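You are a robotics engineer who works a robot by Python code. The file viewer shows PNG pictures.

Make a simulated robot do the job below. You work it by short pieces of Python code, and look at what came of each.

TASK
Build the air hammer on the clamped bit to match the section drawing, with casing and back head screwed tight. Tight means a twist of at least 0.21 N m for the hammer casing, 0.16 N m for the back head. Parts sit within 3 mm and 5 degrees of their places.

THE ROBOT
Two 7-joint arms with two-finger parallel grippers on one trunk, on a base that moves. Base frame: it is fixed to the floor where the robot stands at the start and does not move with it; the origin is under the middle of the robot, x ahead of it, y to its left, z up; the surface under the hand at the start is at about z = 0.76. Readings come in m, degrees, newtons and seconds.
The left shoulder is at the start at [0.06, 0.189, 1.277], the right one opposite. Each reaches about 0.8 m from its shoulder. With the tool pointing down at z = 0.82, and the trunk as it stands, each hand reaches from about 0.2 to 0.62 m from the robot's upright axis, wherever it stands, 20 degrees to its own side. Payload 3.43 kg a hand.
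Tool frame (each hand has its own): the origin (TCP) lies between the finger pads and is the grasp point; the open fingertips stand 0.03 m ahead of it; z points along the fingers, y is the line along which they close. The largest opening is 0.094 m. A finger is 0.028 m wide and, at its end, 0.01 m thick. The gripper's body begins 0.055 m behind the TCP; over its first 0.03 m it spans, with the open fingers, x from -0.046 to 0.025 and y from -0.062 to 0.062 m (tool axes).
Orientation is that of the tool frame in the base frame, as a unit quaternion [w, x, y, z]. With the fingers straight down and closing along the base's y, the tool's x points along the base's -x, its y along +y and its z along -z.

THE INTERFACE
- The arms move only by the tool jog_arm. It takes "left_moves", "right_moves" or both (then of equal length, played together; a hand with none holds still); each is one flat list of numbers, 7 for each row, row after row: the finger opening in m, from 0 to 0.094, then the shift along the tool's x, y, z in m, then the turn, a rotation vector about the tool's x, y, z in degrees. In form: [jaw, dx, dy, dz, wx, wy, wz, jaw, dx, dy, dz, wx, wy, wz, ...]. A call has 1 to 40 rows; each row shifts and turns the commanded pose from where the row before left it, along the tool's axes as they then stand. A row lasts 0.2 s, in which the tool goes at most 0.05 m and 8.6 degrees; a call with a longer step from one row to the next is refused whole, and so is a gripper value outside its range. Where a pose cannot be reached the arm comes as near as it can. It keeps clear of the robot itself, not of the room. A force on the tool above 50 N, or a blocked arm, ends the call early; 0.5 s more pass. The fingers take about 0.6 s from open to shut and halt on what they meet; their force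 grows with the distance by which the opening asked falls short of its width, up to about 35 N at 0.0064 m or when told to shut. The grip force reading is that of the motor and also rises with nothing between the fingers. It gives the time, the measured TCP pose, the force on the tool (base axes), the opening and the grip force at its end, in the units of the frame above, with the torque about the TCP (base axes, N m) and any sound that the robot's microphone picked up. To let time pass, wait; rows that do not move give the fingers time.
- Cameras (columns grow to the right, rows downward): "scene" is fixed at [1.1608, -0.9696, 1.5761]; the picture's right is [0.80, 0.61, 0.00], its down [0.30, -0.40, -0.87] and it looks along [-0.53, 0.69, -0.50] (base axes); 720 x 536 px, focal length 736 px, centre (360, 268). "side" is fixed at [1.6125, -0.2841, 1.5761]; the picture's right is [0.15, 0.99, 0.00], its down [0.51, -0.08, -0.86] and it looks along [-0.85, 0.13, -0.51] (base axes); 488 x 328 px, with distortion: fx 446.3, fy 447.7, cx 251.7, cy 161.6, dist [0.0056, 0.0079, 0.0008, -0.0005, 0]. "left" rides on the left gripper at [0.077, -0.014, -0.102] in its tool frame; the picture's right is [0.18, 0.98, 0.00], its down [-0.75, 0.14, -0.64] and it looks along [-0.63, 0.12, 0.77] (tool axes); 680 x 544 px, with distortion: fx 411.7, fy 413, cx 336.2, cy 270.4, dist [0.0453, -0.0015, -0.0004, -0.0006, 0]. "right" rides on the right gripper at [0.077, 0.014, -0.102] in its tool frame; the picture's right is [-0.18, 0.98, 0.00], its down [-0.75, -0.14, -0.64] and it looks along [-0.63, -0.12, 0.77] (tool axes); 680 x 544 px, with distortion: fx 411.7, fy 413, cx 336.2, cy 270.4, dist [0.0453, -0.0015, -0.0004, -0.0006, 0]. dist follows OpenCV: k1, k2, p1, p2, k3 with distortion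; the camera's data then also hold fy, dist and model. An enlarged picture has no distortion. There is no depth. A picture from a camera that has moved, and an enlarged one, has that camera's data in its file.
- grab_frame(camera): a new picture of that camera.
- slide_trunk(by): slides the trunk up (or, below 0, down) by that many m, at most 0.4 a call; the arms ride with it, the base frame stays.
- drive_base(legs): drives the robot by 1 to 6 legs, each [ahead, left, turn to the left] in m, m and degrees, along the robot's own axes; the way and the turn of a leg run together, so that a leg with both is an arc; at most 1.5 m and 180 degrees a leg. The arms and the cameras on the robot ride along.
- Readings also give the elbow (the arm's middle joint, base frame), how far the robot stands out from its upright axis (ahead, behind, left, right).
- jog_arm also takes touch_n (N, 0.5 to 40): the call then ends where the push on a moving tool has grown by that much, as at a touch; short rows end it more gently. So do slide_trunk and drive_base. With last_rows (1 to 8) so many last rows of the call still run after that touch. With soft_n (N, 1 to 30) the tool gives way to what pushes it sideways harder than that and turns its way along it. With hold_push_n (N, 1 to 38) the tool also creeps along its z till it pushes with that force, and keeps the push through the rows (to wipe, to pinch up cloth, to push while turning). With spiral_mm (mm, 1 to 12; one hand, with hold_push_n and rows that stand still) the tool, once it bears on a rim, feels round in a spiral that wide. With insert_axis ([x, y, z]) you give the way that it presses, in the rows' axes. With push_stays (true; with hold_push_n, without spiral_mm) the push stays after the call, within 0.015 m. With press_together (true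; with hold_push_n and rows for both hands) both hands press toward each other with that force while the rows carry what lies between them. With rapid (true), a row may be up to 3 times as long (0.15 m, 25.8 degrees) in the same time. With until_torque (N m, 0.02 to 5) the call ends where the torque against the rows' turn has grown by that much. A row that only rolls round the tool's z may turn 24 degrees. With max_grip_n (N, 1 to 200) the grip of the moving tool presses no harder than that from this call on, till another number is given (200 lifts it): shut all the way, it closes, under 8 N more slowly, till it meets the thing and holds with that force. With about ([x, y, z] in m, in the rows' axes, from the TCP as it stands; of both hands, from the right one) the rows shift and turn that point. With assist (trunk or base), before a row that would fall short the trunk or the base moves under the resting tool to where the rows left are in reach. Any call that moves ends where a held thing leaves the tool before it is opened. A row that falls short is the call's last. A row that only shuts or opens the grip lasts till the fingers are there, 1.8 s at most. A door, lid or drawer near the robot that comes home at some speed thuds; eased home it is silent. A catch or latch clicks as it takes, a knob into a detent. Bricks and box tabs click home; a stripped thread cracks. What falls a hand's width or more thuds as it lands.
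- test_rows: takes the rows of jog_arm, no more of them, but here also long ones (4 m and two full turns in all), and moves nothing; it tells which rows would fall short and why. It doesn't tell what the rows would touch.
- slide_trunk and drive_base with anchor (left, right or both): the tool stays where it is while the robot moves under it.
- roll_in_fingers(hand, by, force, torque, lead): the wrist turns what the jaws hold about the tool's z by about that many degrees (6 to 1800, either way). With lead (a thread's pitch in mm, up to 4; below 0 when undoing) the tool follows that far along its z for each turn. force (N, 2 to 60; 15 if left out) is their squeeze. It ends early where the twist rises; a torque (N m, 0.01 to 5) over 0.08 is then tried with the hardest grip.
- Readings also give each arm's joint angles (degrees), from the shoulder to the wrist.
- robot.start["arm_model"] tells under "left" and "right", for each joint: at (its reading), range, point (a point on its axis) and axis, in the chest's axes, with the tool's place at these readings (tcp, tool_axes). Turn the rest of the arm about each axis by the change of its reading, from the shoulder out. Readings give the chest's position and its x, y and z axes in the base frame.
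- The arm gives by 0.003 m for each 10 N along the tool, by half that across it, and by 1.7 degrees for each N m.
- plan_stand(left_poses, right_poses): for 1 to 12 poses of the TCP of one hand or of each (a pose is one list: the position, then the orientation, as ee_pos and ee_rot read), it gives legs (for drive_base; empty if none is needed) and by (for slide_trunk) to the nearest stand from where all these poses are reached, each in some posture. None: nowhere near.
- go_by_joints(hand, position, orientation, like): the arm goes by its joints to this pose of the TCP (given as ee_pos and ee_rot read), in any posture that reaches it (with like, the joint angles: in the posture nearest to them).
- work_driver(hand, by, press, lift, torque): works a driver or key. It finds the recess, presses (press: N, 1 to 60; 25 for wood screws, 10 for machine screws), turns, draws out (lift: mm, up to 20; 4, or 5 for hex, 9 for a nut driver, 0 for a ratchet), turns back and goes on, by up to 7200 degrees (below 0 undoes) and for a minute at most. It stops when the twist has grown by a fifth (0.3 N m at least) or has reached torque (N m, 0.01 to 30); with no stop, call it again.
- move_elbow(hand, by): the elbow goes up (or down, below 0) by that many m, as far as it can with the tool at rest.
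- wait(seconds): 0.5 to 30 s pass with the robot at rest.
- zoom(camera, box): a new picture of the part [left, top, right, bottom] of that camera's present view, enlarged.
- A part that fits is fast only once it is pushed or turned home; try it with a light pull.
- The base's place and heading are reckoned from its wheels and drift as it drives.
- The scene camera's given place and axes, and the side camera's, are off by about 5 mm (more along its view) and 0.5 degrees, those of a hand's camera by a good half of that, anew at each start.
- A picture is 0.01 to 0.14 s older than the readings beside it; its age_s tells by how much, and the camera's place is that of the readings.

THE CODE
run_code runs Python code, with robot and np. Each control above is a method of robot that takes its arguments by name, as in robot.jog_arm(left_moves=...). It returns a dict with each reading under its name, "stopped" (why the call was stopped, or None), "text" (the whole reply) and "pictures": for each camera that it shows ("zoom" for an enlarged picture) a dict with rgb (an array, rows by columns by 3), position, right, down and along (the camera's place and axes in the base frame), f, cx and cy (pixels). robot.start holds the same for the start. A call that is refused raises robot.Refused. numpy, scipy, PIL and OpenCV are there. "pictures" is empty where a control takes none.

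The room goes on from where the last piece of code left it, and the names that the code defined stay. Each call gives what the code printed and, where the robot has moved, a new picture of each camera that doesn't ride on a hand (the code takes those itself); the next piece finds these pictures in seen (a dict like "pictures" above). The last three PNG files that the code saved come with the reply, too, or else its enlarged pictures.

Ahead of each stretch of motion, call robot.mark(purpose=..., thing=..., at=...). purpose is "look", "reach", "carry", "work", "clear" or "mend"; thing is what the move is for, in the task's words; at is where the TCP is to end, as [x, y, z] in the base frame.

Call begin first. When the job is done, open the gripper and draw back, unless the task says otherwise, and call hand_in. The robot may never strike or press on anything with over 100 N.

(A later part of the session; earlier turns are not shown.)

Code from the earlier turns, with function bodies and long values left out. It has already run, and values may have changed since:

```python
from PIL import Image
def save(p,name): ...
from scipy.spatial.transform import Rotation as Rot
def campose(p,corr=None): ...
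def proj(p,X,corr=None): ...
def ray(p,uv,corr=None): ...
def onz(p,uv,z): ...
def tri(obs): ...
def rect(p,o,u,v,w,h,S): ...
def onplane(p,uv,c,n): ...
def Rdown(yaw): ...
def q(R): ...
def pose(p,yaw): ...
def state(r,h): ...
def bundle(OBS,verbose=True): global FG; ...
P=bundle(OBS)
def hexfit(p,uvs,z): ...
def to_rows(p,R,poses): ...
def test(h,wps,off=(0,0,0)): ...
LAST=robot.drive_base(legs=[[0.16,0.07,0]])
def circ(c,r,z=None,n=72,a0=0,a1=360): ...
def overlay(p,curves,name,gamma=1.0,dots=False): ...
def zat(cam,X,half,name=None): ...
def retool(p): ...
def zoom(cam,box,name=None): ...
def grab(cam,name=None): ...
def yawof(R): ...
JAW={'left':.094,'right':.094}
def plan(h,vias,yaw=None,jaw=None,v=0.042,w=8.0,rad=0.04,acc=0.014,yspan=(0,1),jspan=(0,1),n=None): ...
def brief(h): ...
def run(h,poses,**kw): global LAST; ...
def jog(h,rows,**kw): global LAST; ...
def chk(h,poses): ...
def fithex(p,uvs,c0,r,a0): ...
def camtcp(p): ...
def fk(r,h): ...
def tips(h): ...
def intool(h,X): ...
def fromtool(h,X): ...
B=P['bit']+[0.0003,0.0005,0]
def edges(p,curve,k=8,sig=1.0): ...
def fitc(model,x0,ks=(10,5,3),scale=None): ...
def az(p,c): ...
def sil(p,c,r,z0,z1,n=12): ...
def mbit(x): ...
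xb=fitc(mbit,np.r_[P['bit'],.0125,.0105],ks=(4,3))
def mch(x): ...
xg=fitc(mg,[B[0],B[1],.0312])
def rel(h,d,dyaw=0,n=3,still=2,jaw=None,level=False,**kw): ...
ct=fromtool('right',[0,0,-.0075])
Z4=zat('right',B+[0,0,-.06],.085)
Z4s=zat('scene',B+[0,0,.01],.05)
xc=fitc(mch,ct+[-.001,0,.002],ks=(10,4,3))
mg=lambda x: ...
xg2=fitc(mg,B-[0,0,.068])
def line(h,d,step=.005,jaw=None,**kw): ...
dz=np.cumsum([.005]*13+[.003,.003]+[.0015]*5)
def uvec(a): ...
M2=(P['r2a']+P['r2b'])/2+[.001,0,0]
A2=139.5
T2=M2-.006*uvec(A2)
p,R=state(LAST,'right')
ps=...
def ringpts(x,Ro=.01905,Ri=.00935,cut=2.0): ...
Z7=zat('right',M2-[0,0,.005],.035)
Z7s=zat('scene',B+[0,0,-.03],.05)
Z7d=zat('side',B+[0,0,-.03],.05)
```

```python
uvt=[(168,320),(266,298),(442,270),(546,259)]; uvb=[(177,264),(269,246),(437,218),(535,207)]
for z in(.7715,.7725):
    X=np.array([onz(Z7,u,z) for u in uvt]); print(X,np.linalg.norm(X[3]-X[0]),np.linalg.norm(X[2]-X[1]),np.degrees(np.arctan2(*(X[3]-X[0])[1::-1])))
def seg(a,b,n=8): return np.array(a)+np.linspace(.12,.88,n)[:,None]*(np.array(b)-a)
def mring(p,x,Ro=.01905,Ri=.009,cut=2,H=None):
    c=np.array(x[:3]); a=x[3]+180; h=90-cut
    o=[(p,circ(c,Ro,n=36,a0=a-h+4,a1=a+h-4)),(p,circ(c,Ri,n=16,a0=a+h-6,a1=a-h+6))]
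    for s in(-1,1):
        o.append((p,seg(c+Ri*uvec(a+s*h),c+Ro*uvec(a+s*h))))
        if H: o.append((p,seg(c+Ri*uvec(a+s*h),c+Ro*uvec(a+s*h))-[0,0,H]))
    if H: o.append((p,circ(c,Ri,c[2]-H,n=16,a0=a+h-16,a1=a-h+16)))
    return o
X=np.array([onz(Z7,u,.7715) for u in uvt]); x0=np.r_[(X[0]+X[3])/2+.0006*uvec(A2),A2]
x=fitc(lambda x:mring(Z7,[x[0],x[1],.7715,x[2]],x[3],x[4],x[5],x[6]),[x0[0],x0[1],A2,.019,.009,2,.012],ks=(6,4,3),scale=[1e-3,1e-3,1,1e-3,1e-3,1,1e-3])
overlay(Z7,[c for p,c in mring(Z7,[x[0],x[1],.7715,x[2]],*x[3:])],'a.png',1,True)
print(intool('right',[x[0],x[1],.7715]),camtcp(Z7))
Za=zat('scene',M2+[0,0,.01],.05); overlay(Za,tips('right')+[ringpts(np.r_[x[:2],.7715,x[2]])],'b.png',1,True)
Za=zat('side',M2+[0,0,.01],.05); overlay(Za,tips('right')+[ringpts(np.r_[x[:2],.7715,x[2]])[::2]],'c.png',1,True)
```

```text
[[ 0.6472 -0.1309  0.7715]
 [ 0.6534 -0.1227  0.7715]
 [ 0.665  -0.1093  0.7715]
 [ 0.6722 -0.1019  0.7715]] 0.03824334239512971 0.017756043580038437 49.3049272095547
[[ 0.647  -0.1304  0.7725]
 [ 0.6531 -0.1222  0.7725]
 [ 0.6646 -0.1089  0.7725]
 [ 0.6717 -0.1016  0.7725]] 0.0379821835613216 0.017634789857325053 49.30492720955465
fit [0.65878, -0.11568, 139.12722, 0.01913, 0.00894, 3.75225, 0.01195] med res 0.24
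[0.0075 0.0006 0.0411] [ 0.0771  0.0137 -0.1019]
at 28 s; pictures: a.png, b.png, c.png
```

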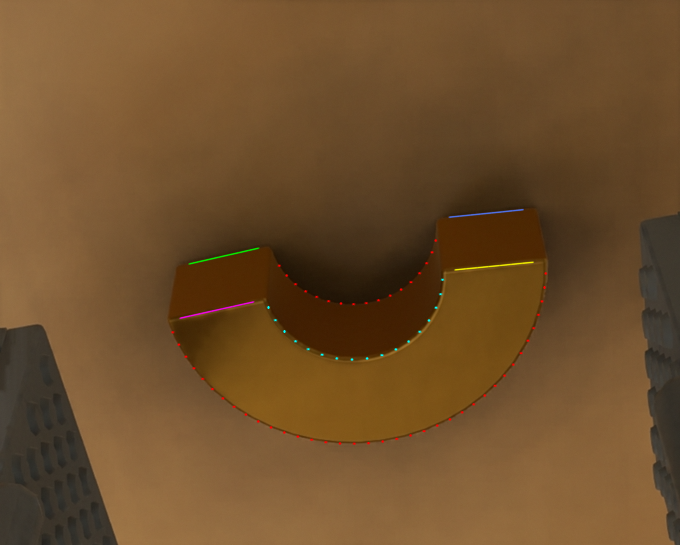

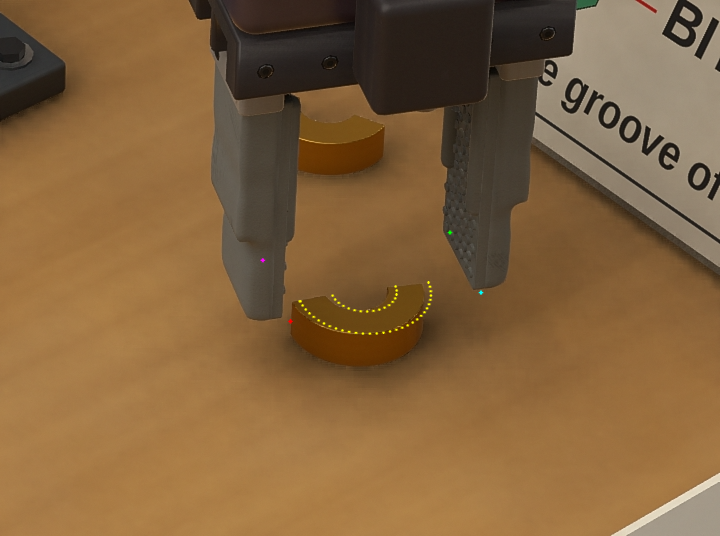

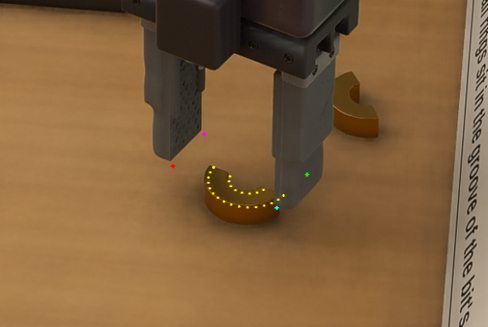

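```python
jog('right',[[.05,0,.0004,.006,0,0,.3],[.047,0,.0003,.008,0,0,.2],[.046,0,0,.0045,0,0,0],[.046,0,0,.0025,0,0,0],[0,0,0,0,0,0,0]],max_grip_n=20)
RP=(.019,.0089,3.7)
def ringinhand(x0t,opening,H=.012,name='a.png'):
    c=fromtool('right',x0t); y=yawof(state(LAST,'right')[1])
    Z=zat('right',c-[0,0,.005],.035)
    x=fitc(lambda x:mring(Z,x,*RP,H),np.r_[c,y+opening],ks=(16,8,4,3),scale=[1e-3,1e-3,1e-3,1])
    overlay(Z,[c for p,c in mring(Z,x,*RP,H)],name,1,True); print('in tool',intool('right',x[:3]),'angle',x[3]-y); return x,Z
x,Z8=ringinhand([.008,0,.0195],180)
```

```text
t 30.2 right [ 0.6641 -0.1219  0.7909] yaw -40.9 tilt [-0.15 -0.07] F [0.2, -0.2, -0.7] T [-0.01, 0.02, 0.0] w 0.0375 gf 21.0 stopped None
   {"right joints allow a turn about the tool's z of": [130.0, -210.0]}
fit [0.6577, -0.11625, 0.77145, 139.554] med res 0.29
in tool [0.0085 0.0001 0.0195] angle 180.4111476470116
at 30 s; pictures: scene, side, a.png
```

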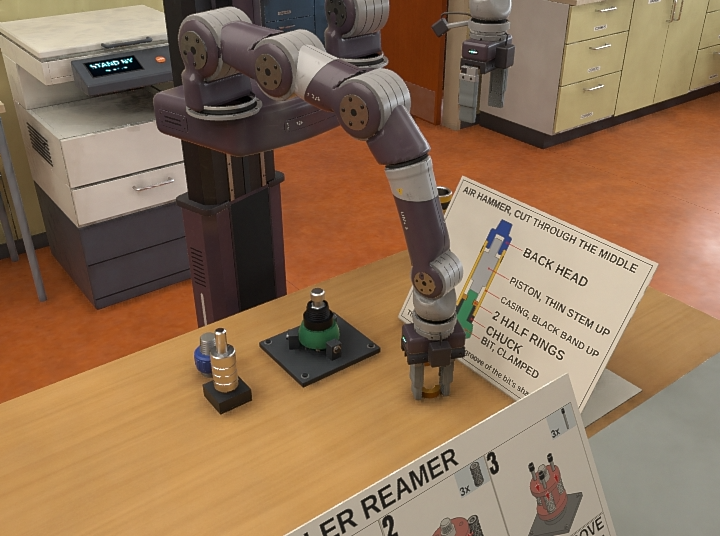

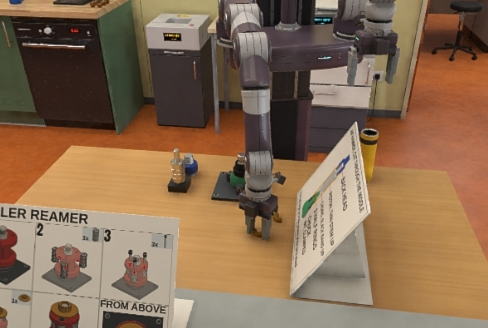

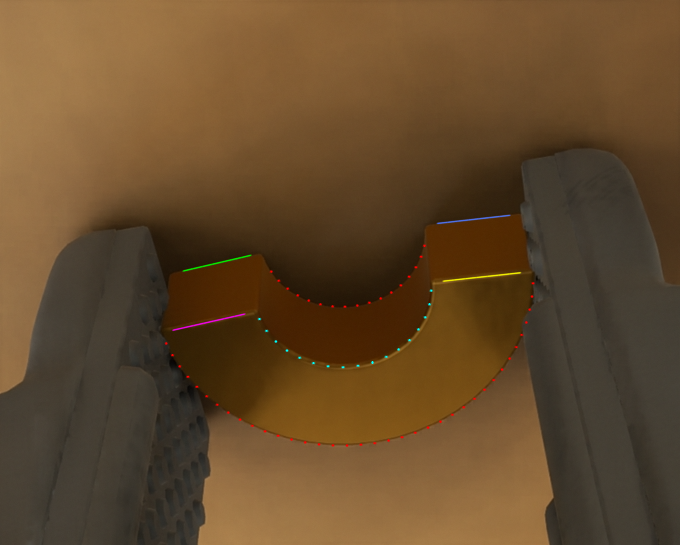

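```python
B=np.array([.4335,-.1377,.8878]); TH=235
pre=B-(.018+.0085)*uvec(TH); pre[2]=.8945
via=B-.07*uvec(TH-12); via[2]=.903
ps=plan('right',[(.66,-.121,.85),via,pre],yaw=TH-180,rad=.04,v=.026,acc=.006,yspan=(.03,.88))
if chk('right',ps):
    robot.mark(purpose='carry',thing='first half ring',at=[float(a) for a in (B-.0085*uvec(TH))[:2]]+[.891]); run('right',ps+[ps[-1]])
    c=fromtool('right',[.0085,.0001,.0195]); y=yawof(state(LAST,'right')[1])
    Z9=zat('right',(B+c)/2-[0,0,.008],.04); overlay(Z9,[ringpts(np.r_[c,y+180.4],*RP),circ(B,.0105),circ(B,.0125,B[2]-.002),circ(B,.019,.859)],'a.png',.7,True)
    Z9s=zat('scene',B+[0,0,-.02],.05); overlay(Z9s,[],'b.png',.7); Z9d=zat('side',B+[0,0,-.02],.05); overlay(Z9d,[],'c.png',.7)
```

```text
18 every row is in reach
t 34.3 right [ 0.4487 -0.1154  0.895 ] yaw 55.1 tilt [-0.04 -0.41] F [-0.2, 0.3, -0.9] T [0.01, 0.0, -0.02] w 0.0375 gf 21.1 stopped None
   {"right joints allow a turn about the tool's z of": [360.0, -280.0]}
at 34 s; pictures: scene, side, a.png, b.png, c.png
```

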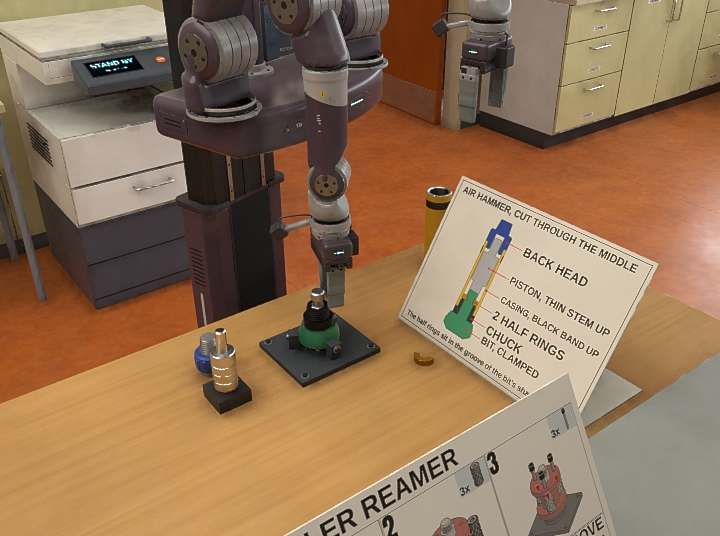

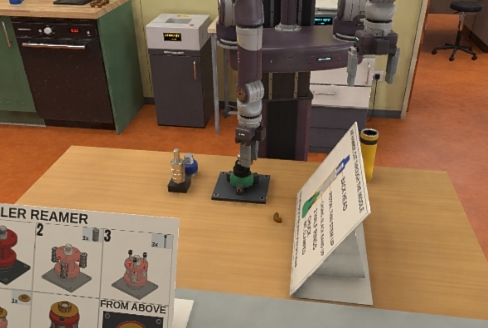

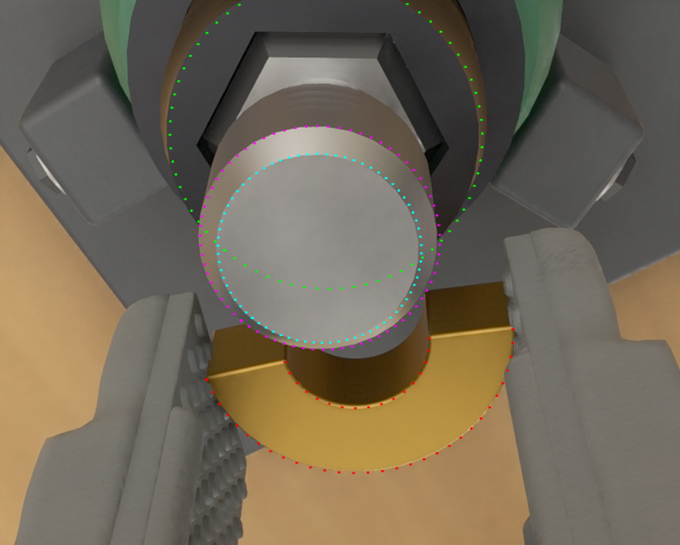

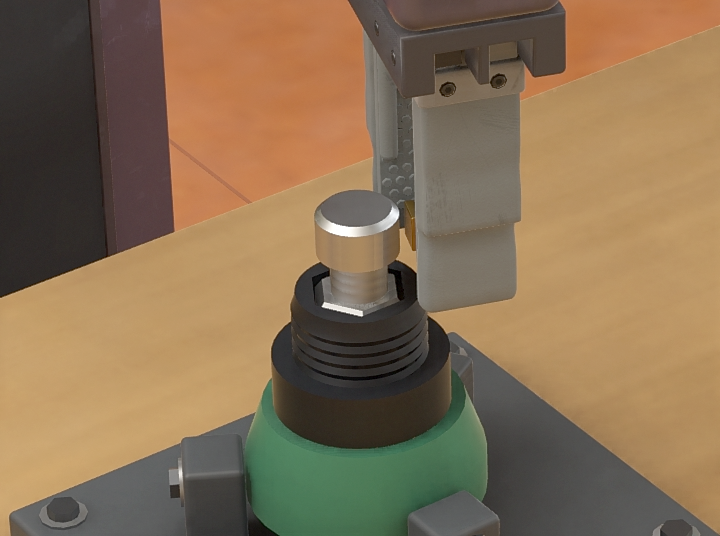

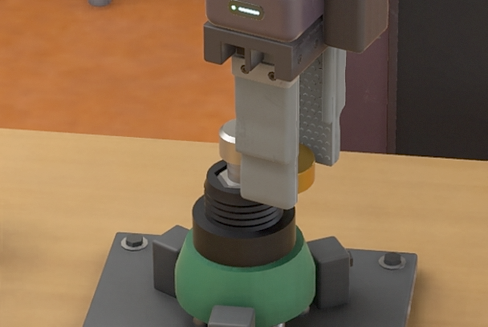

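```python
a=az(Z7s,xb[:3])
m=lambda x:[(Z7s,circ(xb,.0125,x[0],n=20,a0=a-70,a1=a-42)),(Z7s,circ(xb,.0125,x[0],n=20,a0=a+42,a1=a+70))]
zu=fitc(m,[.8733],ks=(4,3))
m2=lambda x:[(Z7s,circ(xb,.019,x[0],n=20,a0=a+100,a1=a+135)),(Z7s,circ(xb,.019,x[0],n=20,a0=a-135,a1=a-100))]
zc_=fitc(m2,[.8595],ks=(4,3))
m3=lambda x:[(Z7s,circ(xb,.0105,x[0],n=40))]
zt_=fitc(m3,[.888],ks=(3,2))
overlay(Z7s,[c for p,c in m(zu)+m2(zc_)+m3(zt_)],'b.png',.7,True)
def bitfit(Z,B0,a0=-110,a1=110):
    a=az(Z,B0)
    mb=lambda x:[(Z,circ(x,.0105,n=60)),(Z,circ(x,.0125,x[2]-x[3],n=60))]
    x=fitc(mb,np.r_[B0,.002],ks=(8,4,3)); overlay(Z,[c for p,c in mb(x)]+[circ(x,.019,x[2]-(zt_-zc_)[0])],'a.png',.7,True); return x
x=bitfit(Z9,B); print('bit top in tool',intool('right',x[:3]),'chuck top',intool('right',x[:3]-[0,0,(zt_-zc_)[0]]), zt_-zu, zt_-zc_,camtcp(Z9))
hx=fithex(Z9,[(196,145),(254,32),(391,33),(449,147)],np.r_[B[:2],.859],.01545,14); print(intool('right',hx[:3]))
```

```text
fit [0.87383] med res 0.25
fit [0.85999] med res 1.48
fit [0.88857] med res 0.24
fit [0.43395, -0.13766, 0.88708, 0.00204] med res 0.24
bit top in tool [ 0.0266 -0.0006  0.0081] chuck top [ 0.0265 -0.0005  0.0367] [0.0147] [0.0286] [ 0.0787  0.0147 -0.1031]
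[ 0.4337 -0.138   0.859  14.1599] 1.6327067043700936
[ 0.0269 -0.0005  0.0362]
at 34 s; pictures: b.png, a.png
```

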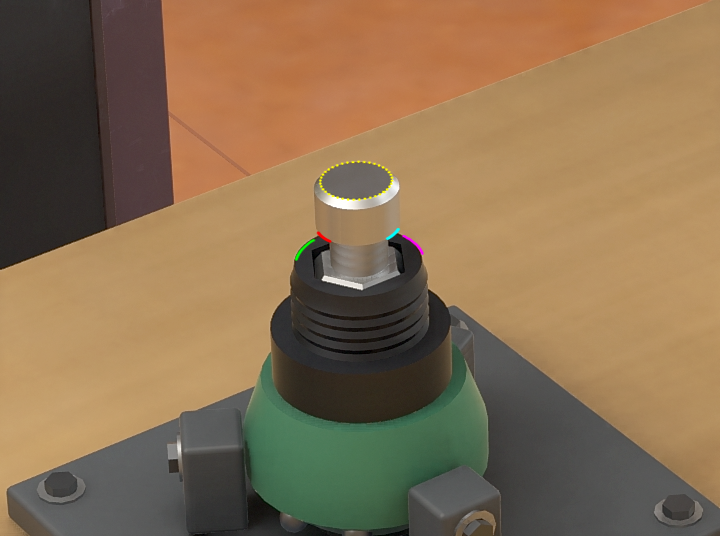

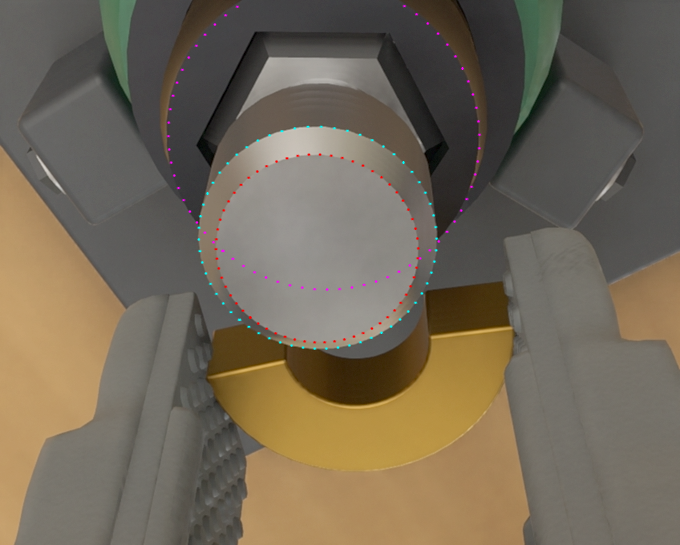

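```python
jog('right',[[0,.002,-.0004,.0025,0,0,0],[0,.003,-.0003,.0019,0,0,0],[0,.003,0,0,0,0,0],[0,.003,0,0,0,0,0],[0,.0025,0,0,0,0,0],[0,.002,0,0,0,0,0],[0,.0015,0,0,0,0,0],[0,.0013,0,0,0,0,0],[0]*7,[0]*7],touch_n=3)
c=fromtool('right',[.0085,.0001,.0195]); y=yawof(state(LAST,'right')[1])
Z9=zat('right',(B+c)/2-[0,0,.004],.04)
x=bitfit(Z9,fromtool('right',[.0085,0,.0037])); print('bit top in tool',intool('right',x[:3]))
overlay(Z9,[ringpts(np.r_[c,y+180.4],*RP),circ(x,.0105)],'a.png',.7,True)
Z9s=zat('scene',B+[0,0,-.02],.05); overlay(Z9s,[],'b.png',.7); Z9d=zat('side',B+[0,0,-.02],.05); overlay(Z9d,[],'c.png',.7)
```

```text
t 35.6 right [ 0.4464 -0.1206  0.8921] yaw 55.1 tilt [-0.04 -0.41] F [0.3, 0.5, -0.1] T [-0.03, -0.01, 0.0] w 0.0375 gf 20.8 stopped stopped in row 4 (right hand): the force on the tool changed by as much as was asked; the commanded pose now lies on the row's line, as far along as the tool got
   {"right joints allow a turn about the tool's z of": [360.0, -280.0], 'stopped in row 4 (right hand)': "the force on the tool changed by as much as was asked; the commanded pose now lies on the row's line, as far along as the tool got"}
fit [0.44183, -0.12833, 0.88918, 0.00187] med res 1.63
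bit top in tool [ 0.0089 -0.0007  0.003 ]
at 36 s; pictures: scene, side, a.png, b.png, c.png
```

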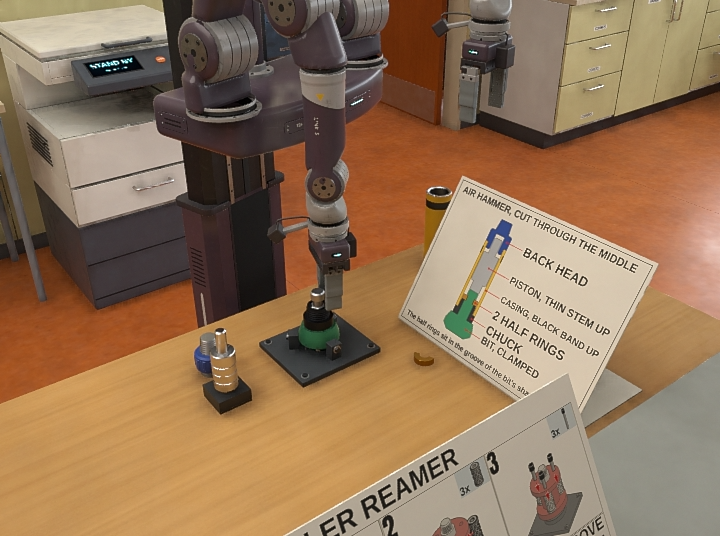

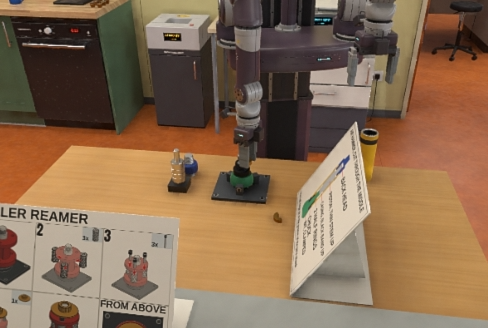

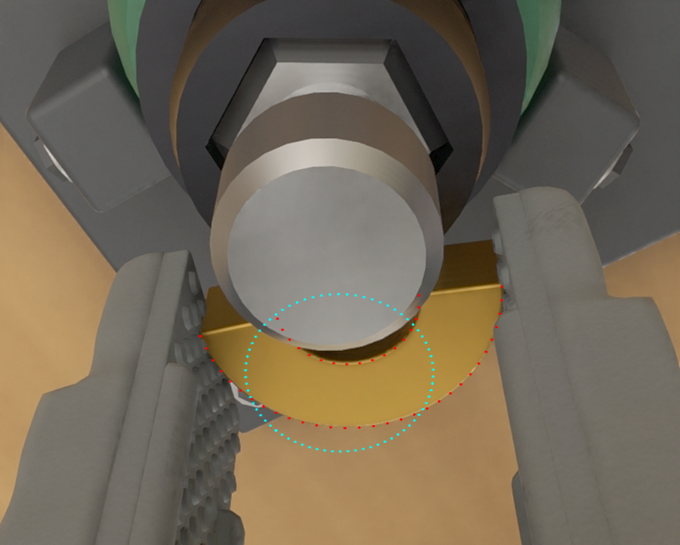

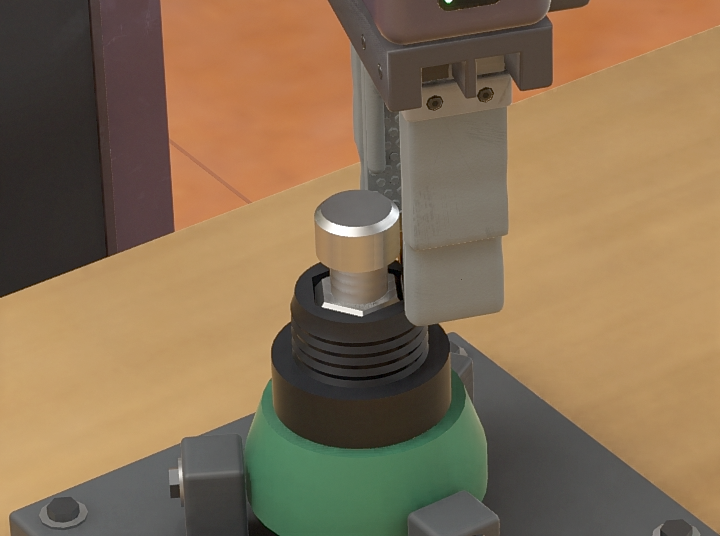

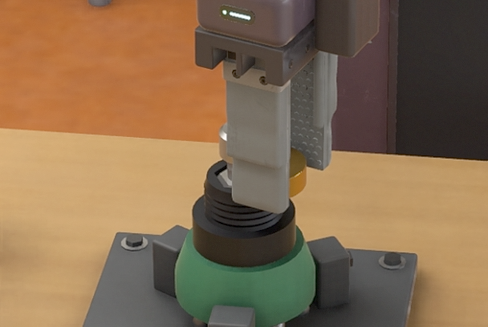

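```python
x=bitfit(Z9,onz(Z9,(327,255),.8878)); print('bit top in tool',intool('right',x[:3]))
hx=fithex(Z9,[(206,148),(263,38),(397,39),(455,149)],np.r_[B[:2],.859],.01545,14); print(intool('right',hx[:3]))
print(LAST['text'])
# ring in the side camera
a=az(Z9d,c)
cs=xb[:3]+(c-x[:3])
overlay(Z9d,[circ(cs,.019,n=12,a0=30,a1=120),circ(cs,.019,cs[2]-.012,n=8,a0=30,a1=85)],'c.png',.7,True)
im=Image.open('c.png').crop((190,110,340,220)).resize((750,550),Image.BICUBIC); im.save('c.png')
```

```text
fit [0.43318, -0.13875, 0.8873, 0.00201] med res 0.25
bit top in tool [0.0224 0.0005 0.0049]
[ 0.4328 -0.1391  0.8596 14.4779] 0.7285046864553806
[0.0227 0.0007 0.0326]
time_s: 35.6
left_ee_pos: [0.5557, 0.1903, 1.176]
left_ee_rot: [-0.002, 0.0, 1.0, 0.001]
left_force: [-0.9, -0.4, -0.6]
left_ft_torque: [0.04, 0.03, 0.02]
left_grip_width: 0.0939
left_grip_force: 0.1
left_joint angles: [-11.5, 12.1, 14.5, 111.6, 0.0, 41.8, 11.4]
left_elbow: [0.3543, 0.2303, 1.5616]
right_ee_pos: [0.4464, -0.1206, 0.8921]
right_ee_rot: [-0.002, -0.463, 0.887, -0.003]
right_force: [0.3, 0.5, -0.1]
right_ft_torque: [-0.03, -0.01, 0.0]
right_grip_width: 0.0375
right_grip_force: 20.8
right_joint angles: [-0.4, 13.7, 87.8, 77.7, -30.4, 0.8, -24.3]
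right_elbow: [0.4094, -0.1174, 1.3664]
right joints allow a turn about the tool's z of: [360.0, -280.0]
trunk travel left (down, up): [-0.851, 0.139]
robot x, y, heading: [0.1587, 0.0668, 0.1]
stands out: [0.445, 0.26, 0.266, 0.268]
chest position: [0.1607, 0.0681, 1.2783]
chest axes: [[1.0, 0.0, -0.0013], [0.0, 1.0, 0.0001], [0.0013, -0.0001, 1.0]]
stopped in row 4 (right hand): the force on the tool changed by as much as was asked; the commanded pose now lies on the row's line, as far along as the tool got
at 36 s; pictures: a.png, c.png
```

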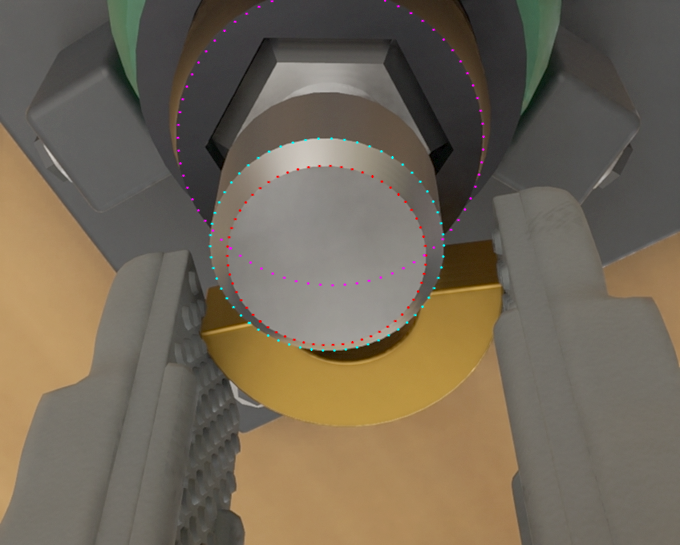

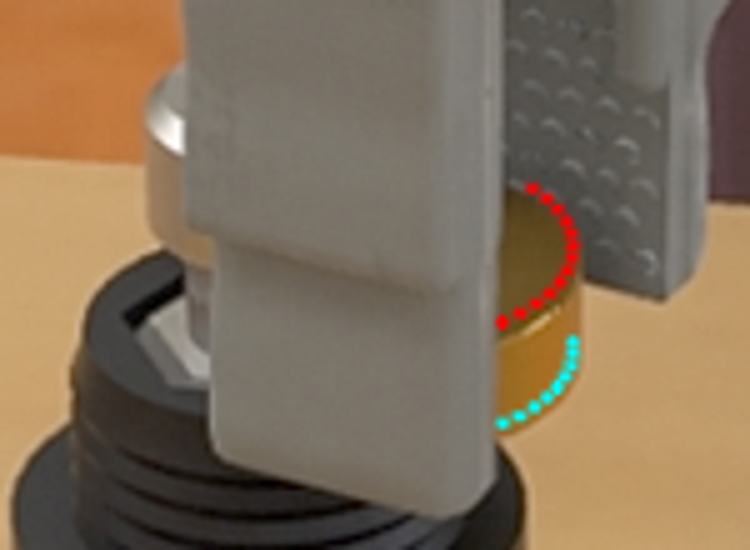

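```python
jog('right',[[0,.0015,.0003,-.0004,0,0,0],[0,.0025,.0001,0,0,0,0],[0,.0025,0,0,0,0,0],[0,.0025,0,0,0,0,0],[0,.002,0,0,0,0,0],[0,.0018,0,0,0,0,0],[0,.0012,0,0,0,0,0],[0]*7,[0]*7],touch_n=5)
def ringcheck(ct,op):
    global Z9,Z9s,Z9d,c,x
    c=fromtool('right',ct); y=yawof(state(LAST,'right')[1])
    Z9=zat('right',(B+c)/2-[0,0,.004],.04)
    best=None
    for dx in np.arange(-.003,.0031,.001):
        for dy in np.arange(-.003,.0031,.001):
            b=B+[dx,dy,0]; s=np.median(edges(Z9,circ(b,.0105,n=24),5)[2])+np.median(edges(Z9,circ(b,.0125,b[2]-.002,n=24),5)[2])
            if best is None or s>best[0]: best=(s,b)
    x=bitfit(Z9,best[1]); print('bit top in tool',intool('right',x[:3]))
    overlay(Z9,[ringpts(np.r_[c,y+op],*RP),circ(x,.0105)],'a.png',.7,True)
    Z9s=zat('scene',B+[0,0,-.02],.05); overlay(Z9s,[],'b.png',.7); Z9d=zat('side',B+[0,0,-.02],.05); overlay(Z9d,[],'c.png',.7)
ringcheck([.0085,.0001,.0195],180.4)
```

```text
t 36.4 right [ 0.4462 -0.12    0.8917] yaw 55.1 tilt [-0.04 -0.41] F [-0.2, 0.5, -0.2] T [0.0, -0.02, 0.0] w 0.0375 gf 21.1 stopped stopped in row 2 (right hand): the force on the tool changed by as much as was asked; the commanded pose now lies on the row's line, as far along as the tool got
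   {"right joints allow a turn about the tool's z of": [360.0, -280.0], 'stopped in row 2 (right hand)': "the force on the tool changed by as much as was asked; the commanded pose now lies on the row's line, as far along as the tool got"}
fit [0.43374, -0.13775, 0.88679, 0.00201] med res 0.21
bit top in tool [0.0217 0.0001 0.005 ]
at 36 s; pictures: scene, side, a.png, b.png, c.png
```

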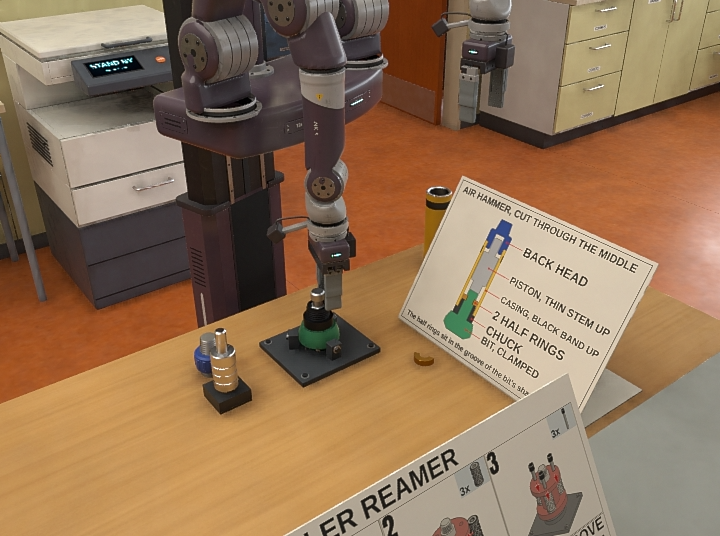

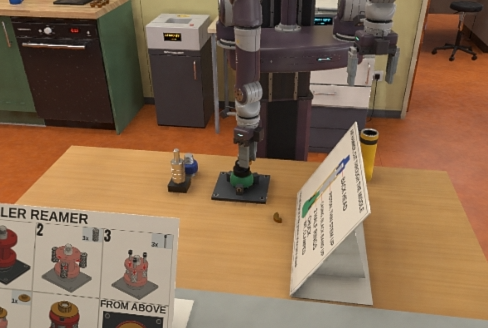

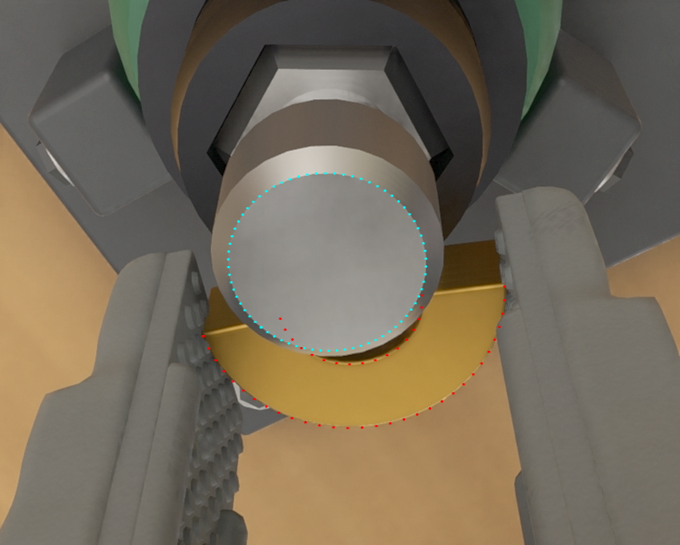

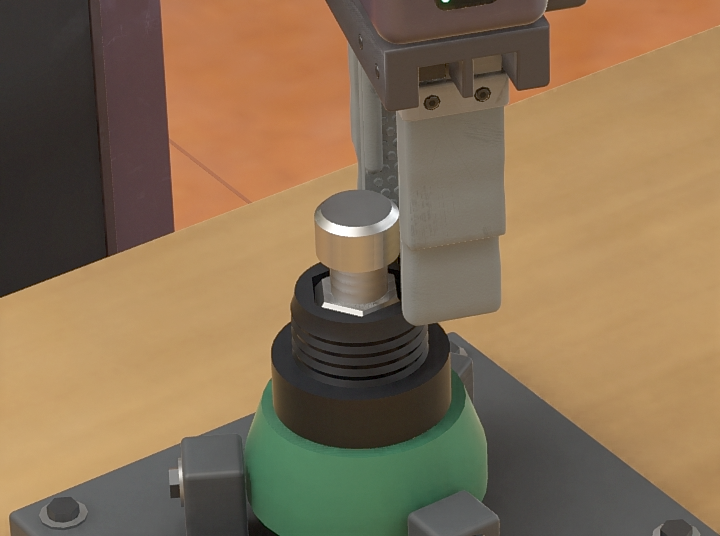

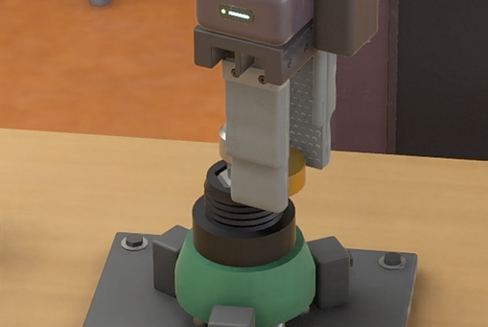

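```python
print(LAST['right_joint angles'],LAST['trunk travel left (down, up)'])
cs=xb[:3]+(c-x[:3])
m=lambda z:[(Z9d,circ(cs+z[1]*uvec(83),.019,z[0]-.012,n=14,a0=35,a1=80)),(Z9d,circ(cs+z[1]*uvec(83),.019,z[0],n=14,a0=85,a1=125))]
zr=fitc(m,[cs[2]-.001,0],ks=(3,2)); print('ring top by hand cam',cs[2],'by side',zr)
a=az(Z9d,xb[:3])
m2=lambda z:[(Z7d,circ(xb,.027,z[0],n=20,a0=a-70,a1=a+70))]
zf=fitc(m2,[.8205],ks=(3,2))
a=az(Z7s,xb[:3])
m3=lambda z:[(Z7s,circ(z,.027,n=30,a0=a-80,a1=a+80))]+sil(Z7s,z,.027,z[2]+.003,z[2]+.016)+[(Z7d,circ(z,.027,n=20,a0=-7-70,a1=-7+70))]+sil(Z7d,z,.027,z[2]+.003,z[2]+.016)
zf=fitc(m3,[xb[0],xb[1],.8205],ks=(3,2))
def crop(p,box,s,name,curves=(),gamma=.6):
    im=Image.fromarray(p['rgb']).crop(box).resize(((box[2]-box[0])*s,(box[3]-box[1])*s),Image.LANCZOS)
    q_=dict(p); q_['rgb']=np.array(im); q_['f']=p['f']*s; q_['cx']=(p['cx']-box[0]+.5)*s-.5; q_['cy']=(p['cy']-box[1]+.5)*s-.5
    overlay(q_,curves,name,gamma,True); return q_
crop(Z9d,(190,110,340,220),5,'c.png',[c_ for p,c_ in m(zr)]+[circ(zf,.019,zf[2]+.0393)])
crop(Z9s,(270,180,470,340),4,'b.png',[circ(zf,.019,zf[2]+.0393),circ(zf,.01545,zf[2]+.0393,n=6,a0=14.2,a1=374.2)],.5)
crop(Z7s,(270,150,470,310),4,'a.png',[],.5)
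```

```text
[-0.4, 13.5, 88.0, 77.7, -30.5, 0.8, -24.3] [-0.851, 0.139]
fit [0.87234, 0.00057] med res 0.05
ring top by hand cam 0.8738394040341266 by side [0.8723 0.0006]
fit [0.82112] med res 0.22
fit [0.43192, -0.13791, 0.82077] med res 0.22
at 36 s; pictures: c.png, b.png, a.png
```

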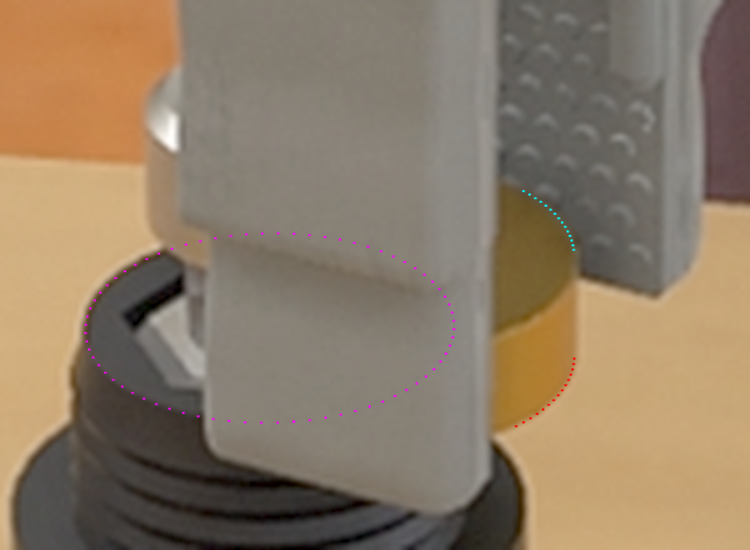

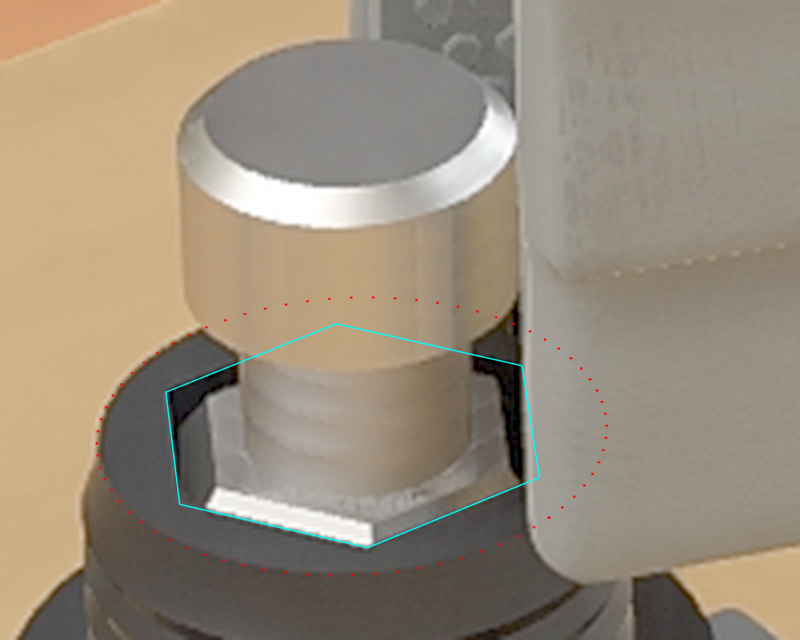

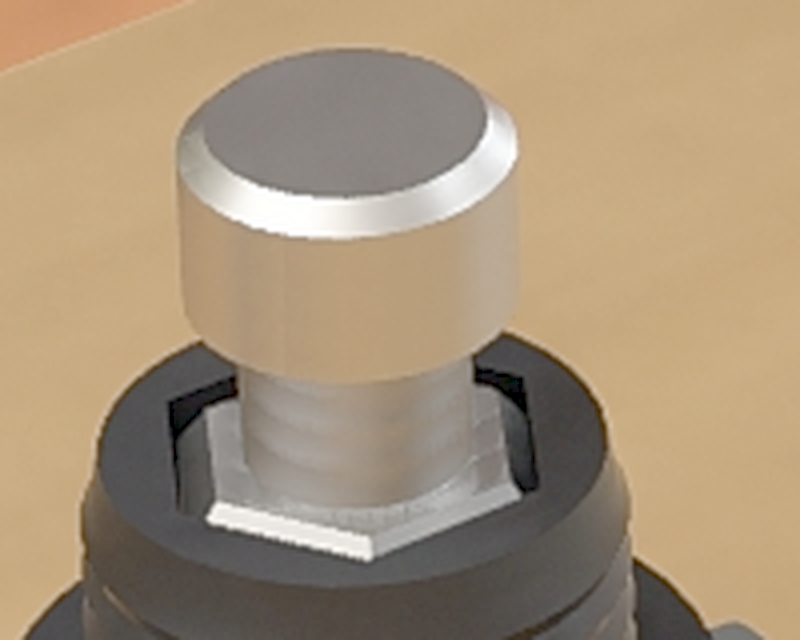

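```python
jog('right',[[0,0.0003,0,-.0008,0,0,0],[0,.0015,0,0,0,0,0],[0,.0025,0,0,0,0,0],[0,.0025,0,0,0,0,0],[0,.002,0,0,0,0,0],[0,.0018,0,0,0,0,0],[0,.0015,0,0,0,0,0],[0,.0012,0,0,0,0,0],[0]*7,[0]*7],touch_n=6)
ringcheck([.0085,.0001,.0195],180.4)
```

```text
t 39.2 right [ 0.438  -0.1323  0.8919] yaw 55.1 tilt [ 0.06 -0.36] F [-0.2, 1.0, -0.2] T [0.03, -0.02, -0.01] w 0.0375 gf 20.5 stopped None
   {'left_mean force': [0.07, -0.12, 0.01], 'right_mean force': [-0.01, 0.14, -0.78], "right joints allow a turn about the tool's z of": [360.0, -270.0]}
fit [0.43298, -0.13861, 0.88702, 0.00207] med res 0.24
bit top in tool [0.008  0.0005 0.0049]
at 39 s; pictures: scene, side, a.png, b.png, c.png
```

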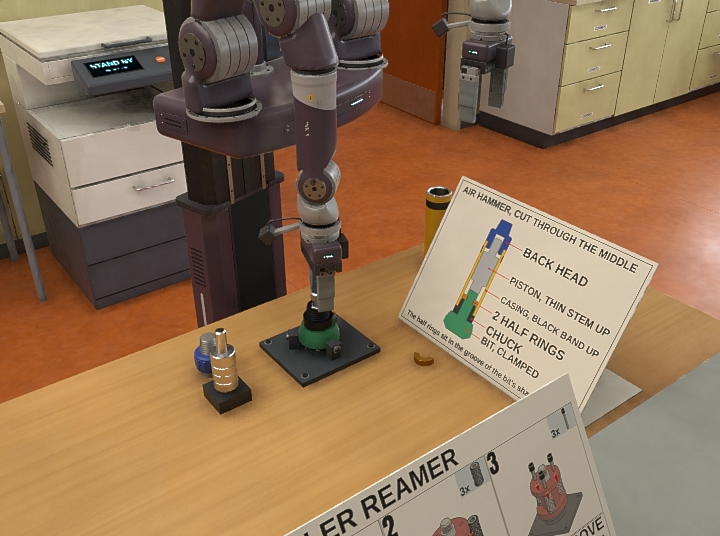

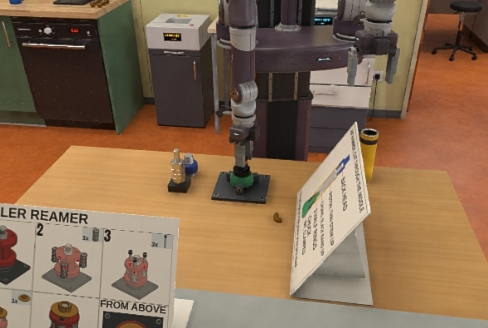

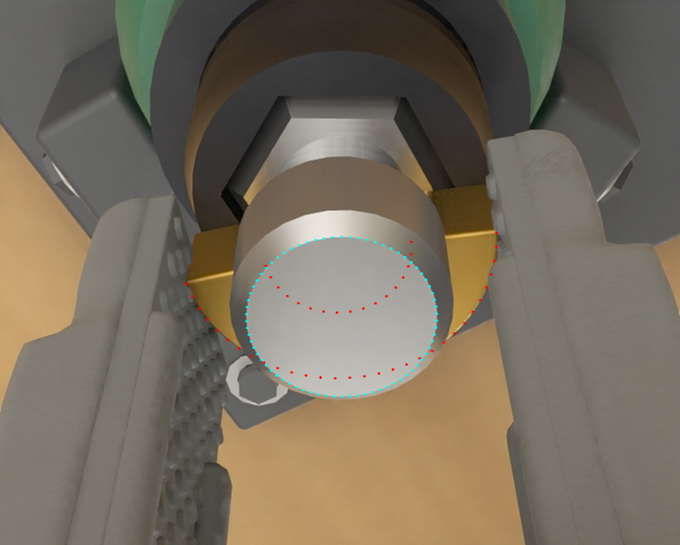

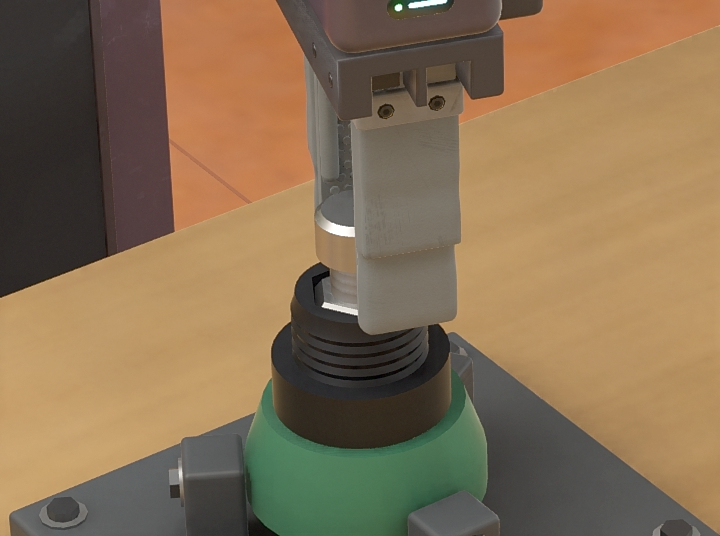

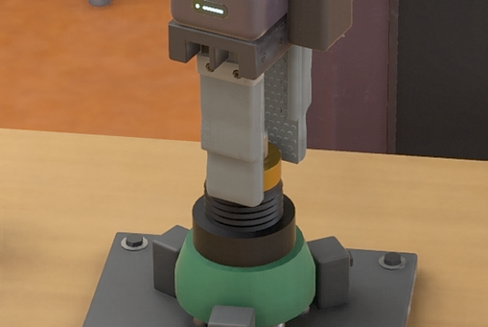

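```python
M1=(P['r1a']+P['r1b'])/2+[.0012,.0003,0]; A1=97.6
T1=M1-.0117*uvec(A1)
p,R=state(LAST,'right')
robot.mark(purpose='clear',thing='first half ring',at=[p[0],p[1],.935])
jog('right',[[.052,0,0,0,0,0,0]])
ps=plan('right',[(p[0],p[1],.955),(T1[0]-.012,T1[1]-.005,.885),(T1[0],T1[1],.812)],yaw=A1,jaw=.052,rad=.035,v=.034,acc=.009,yspan=(.2,.88))
if chk('right',ps):
    robot.mark(purpose='reach',thing='second half ring',at=[T1[0],T1[1],.791]); run('right',ps+[ps[-1]])
Z10=zat('right',M1-[0,0,.005]-.006*uvec(A1),.035); overlay(Z10,[ringpts(np.r_[M1+.0012*uvec(A1),A1],*RP)],'a.png',1,True)
Z10s=zat('scene',B+[0,0,-.03],.05); overlay(Z10s,[circ(xb,.019,.8722),circ(xb,.019,.8602)],'b.png',.7,True); Z10d=zat('side',B+[0,0,-.03],.05); overlay(Z10d,[circ(xb,.019,.8722,n=24)],'c.png',.7,True)
```

```text
t 39.8 right [ 0.4375 -0.1309  0.8932] yaw 55.1 tilt [-0.1  -0.31] F [-0.7, 0.7, -0.3] T [-0.01, 0.03, 0.02] w 0.0518 gf 0.0 stopped None
   {'left_mean force': [0.05, 0.14, -0.33], 'right_mean force': [0.09, 0.24, 0.12], "right joints allow a turn about the tool's z of": [360.0, -270.0]}
12 every row is in reach
t 43.1 right [ 0.6075 -0.06    0.8109] yaw 97.5 tilt [-0.17  0.15] F [0.7, 0.4, -0.3] T [0.0, 0.0, -0.02] w 0.0518 gf 0.1 stopped None
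   {"right joints allow a turn about the tool's z of": [260.0, -80.0]}
at 43 s; pictures: scene, side, a.png, b.png, c.png
```

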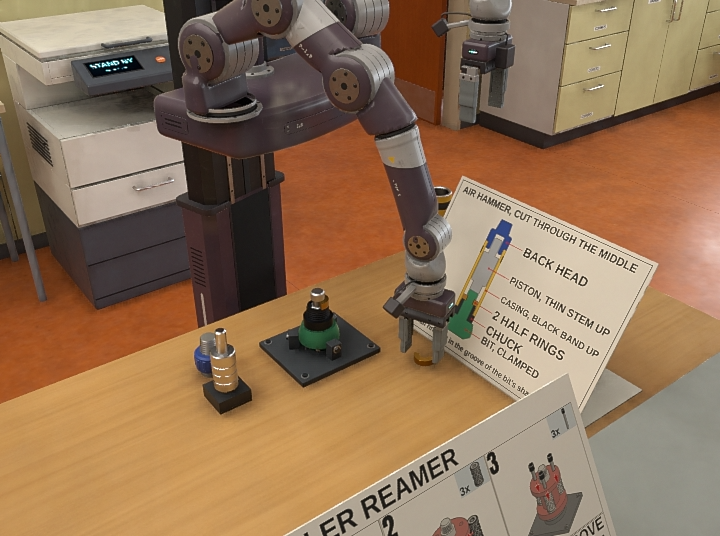

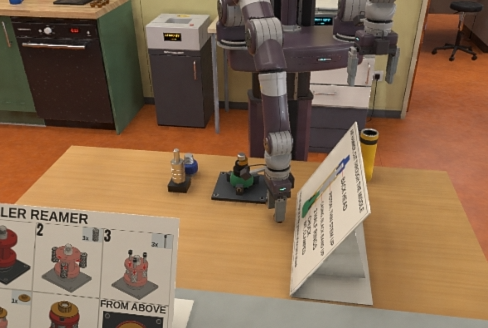

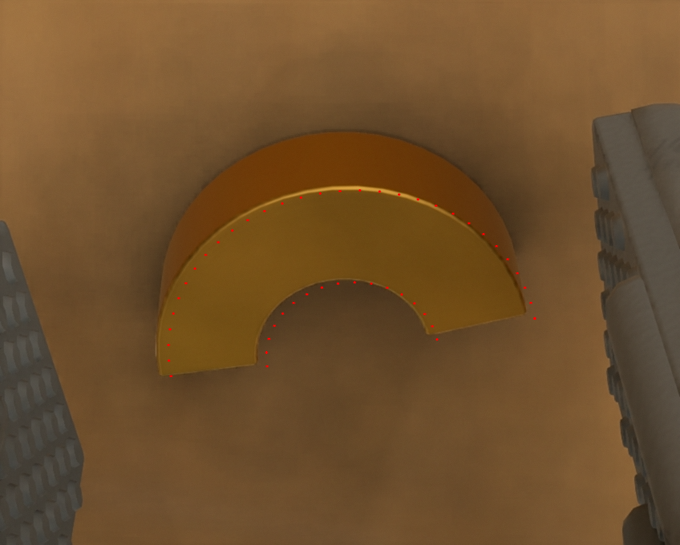

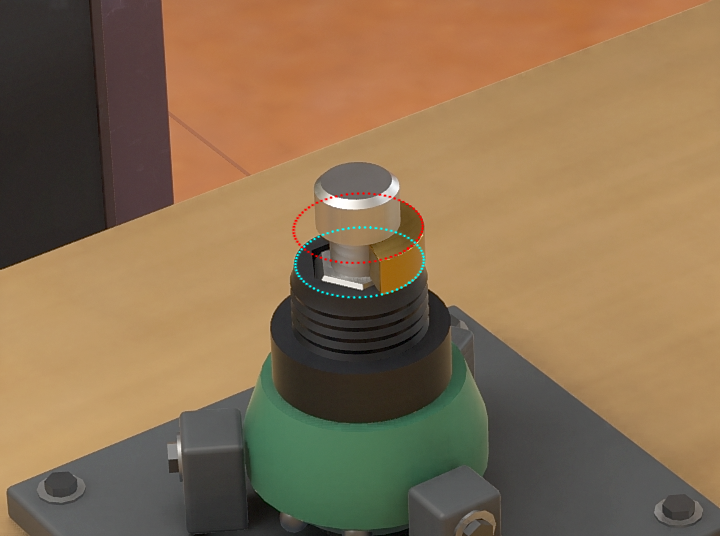

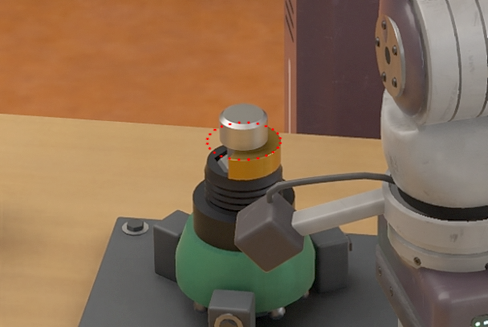

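```python
def mring2(p,x):
    a=x[3]+180
    return mring(p,x,*RP)[1:]+[(p,circ(x,RP[0],x[2]-.012,n=30,a0=a-70,a1=a+70)),(p,circ(x,RP[0],n=6,a0=a-85,a1=a-80)),(p,circ(x,RP[0],n=6,a0=a+80,a1=a+85))]
X=np.array([onz(Z10,u,.7715) for u in[(160,376),(526,313)]]); print(np.linalg.norm(X[1]-X[0]))
x=fitc(lambda x:mring2(Z10,x),np.r_[X.mean(0)+.0012*uvec(A1),A1],ks=(6,4,3),scale=[1e-3]*3+[1])
overlay(Z10,[c for p,c in mring2(Z10,x)],'a.png',1,True); print(intool('right',x[:3]),x[3]-yawof(state(LAST,'right')[1]))
Za=zat('scene',M1+[0,0,.01],.05); overlay(Za,tips('right')+[ringpts(x,*RP)],'b.png',1,True)
```

```text
0.03821088255482759
fit [0.60539, -0.04823, 0.77197, 98.39198] med res 0.68
[-0.0118  0.0004  0.039 ] 0.8498546454151352
at 43 s; pictures: a.png, b.png
```

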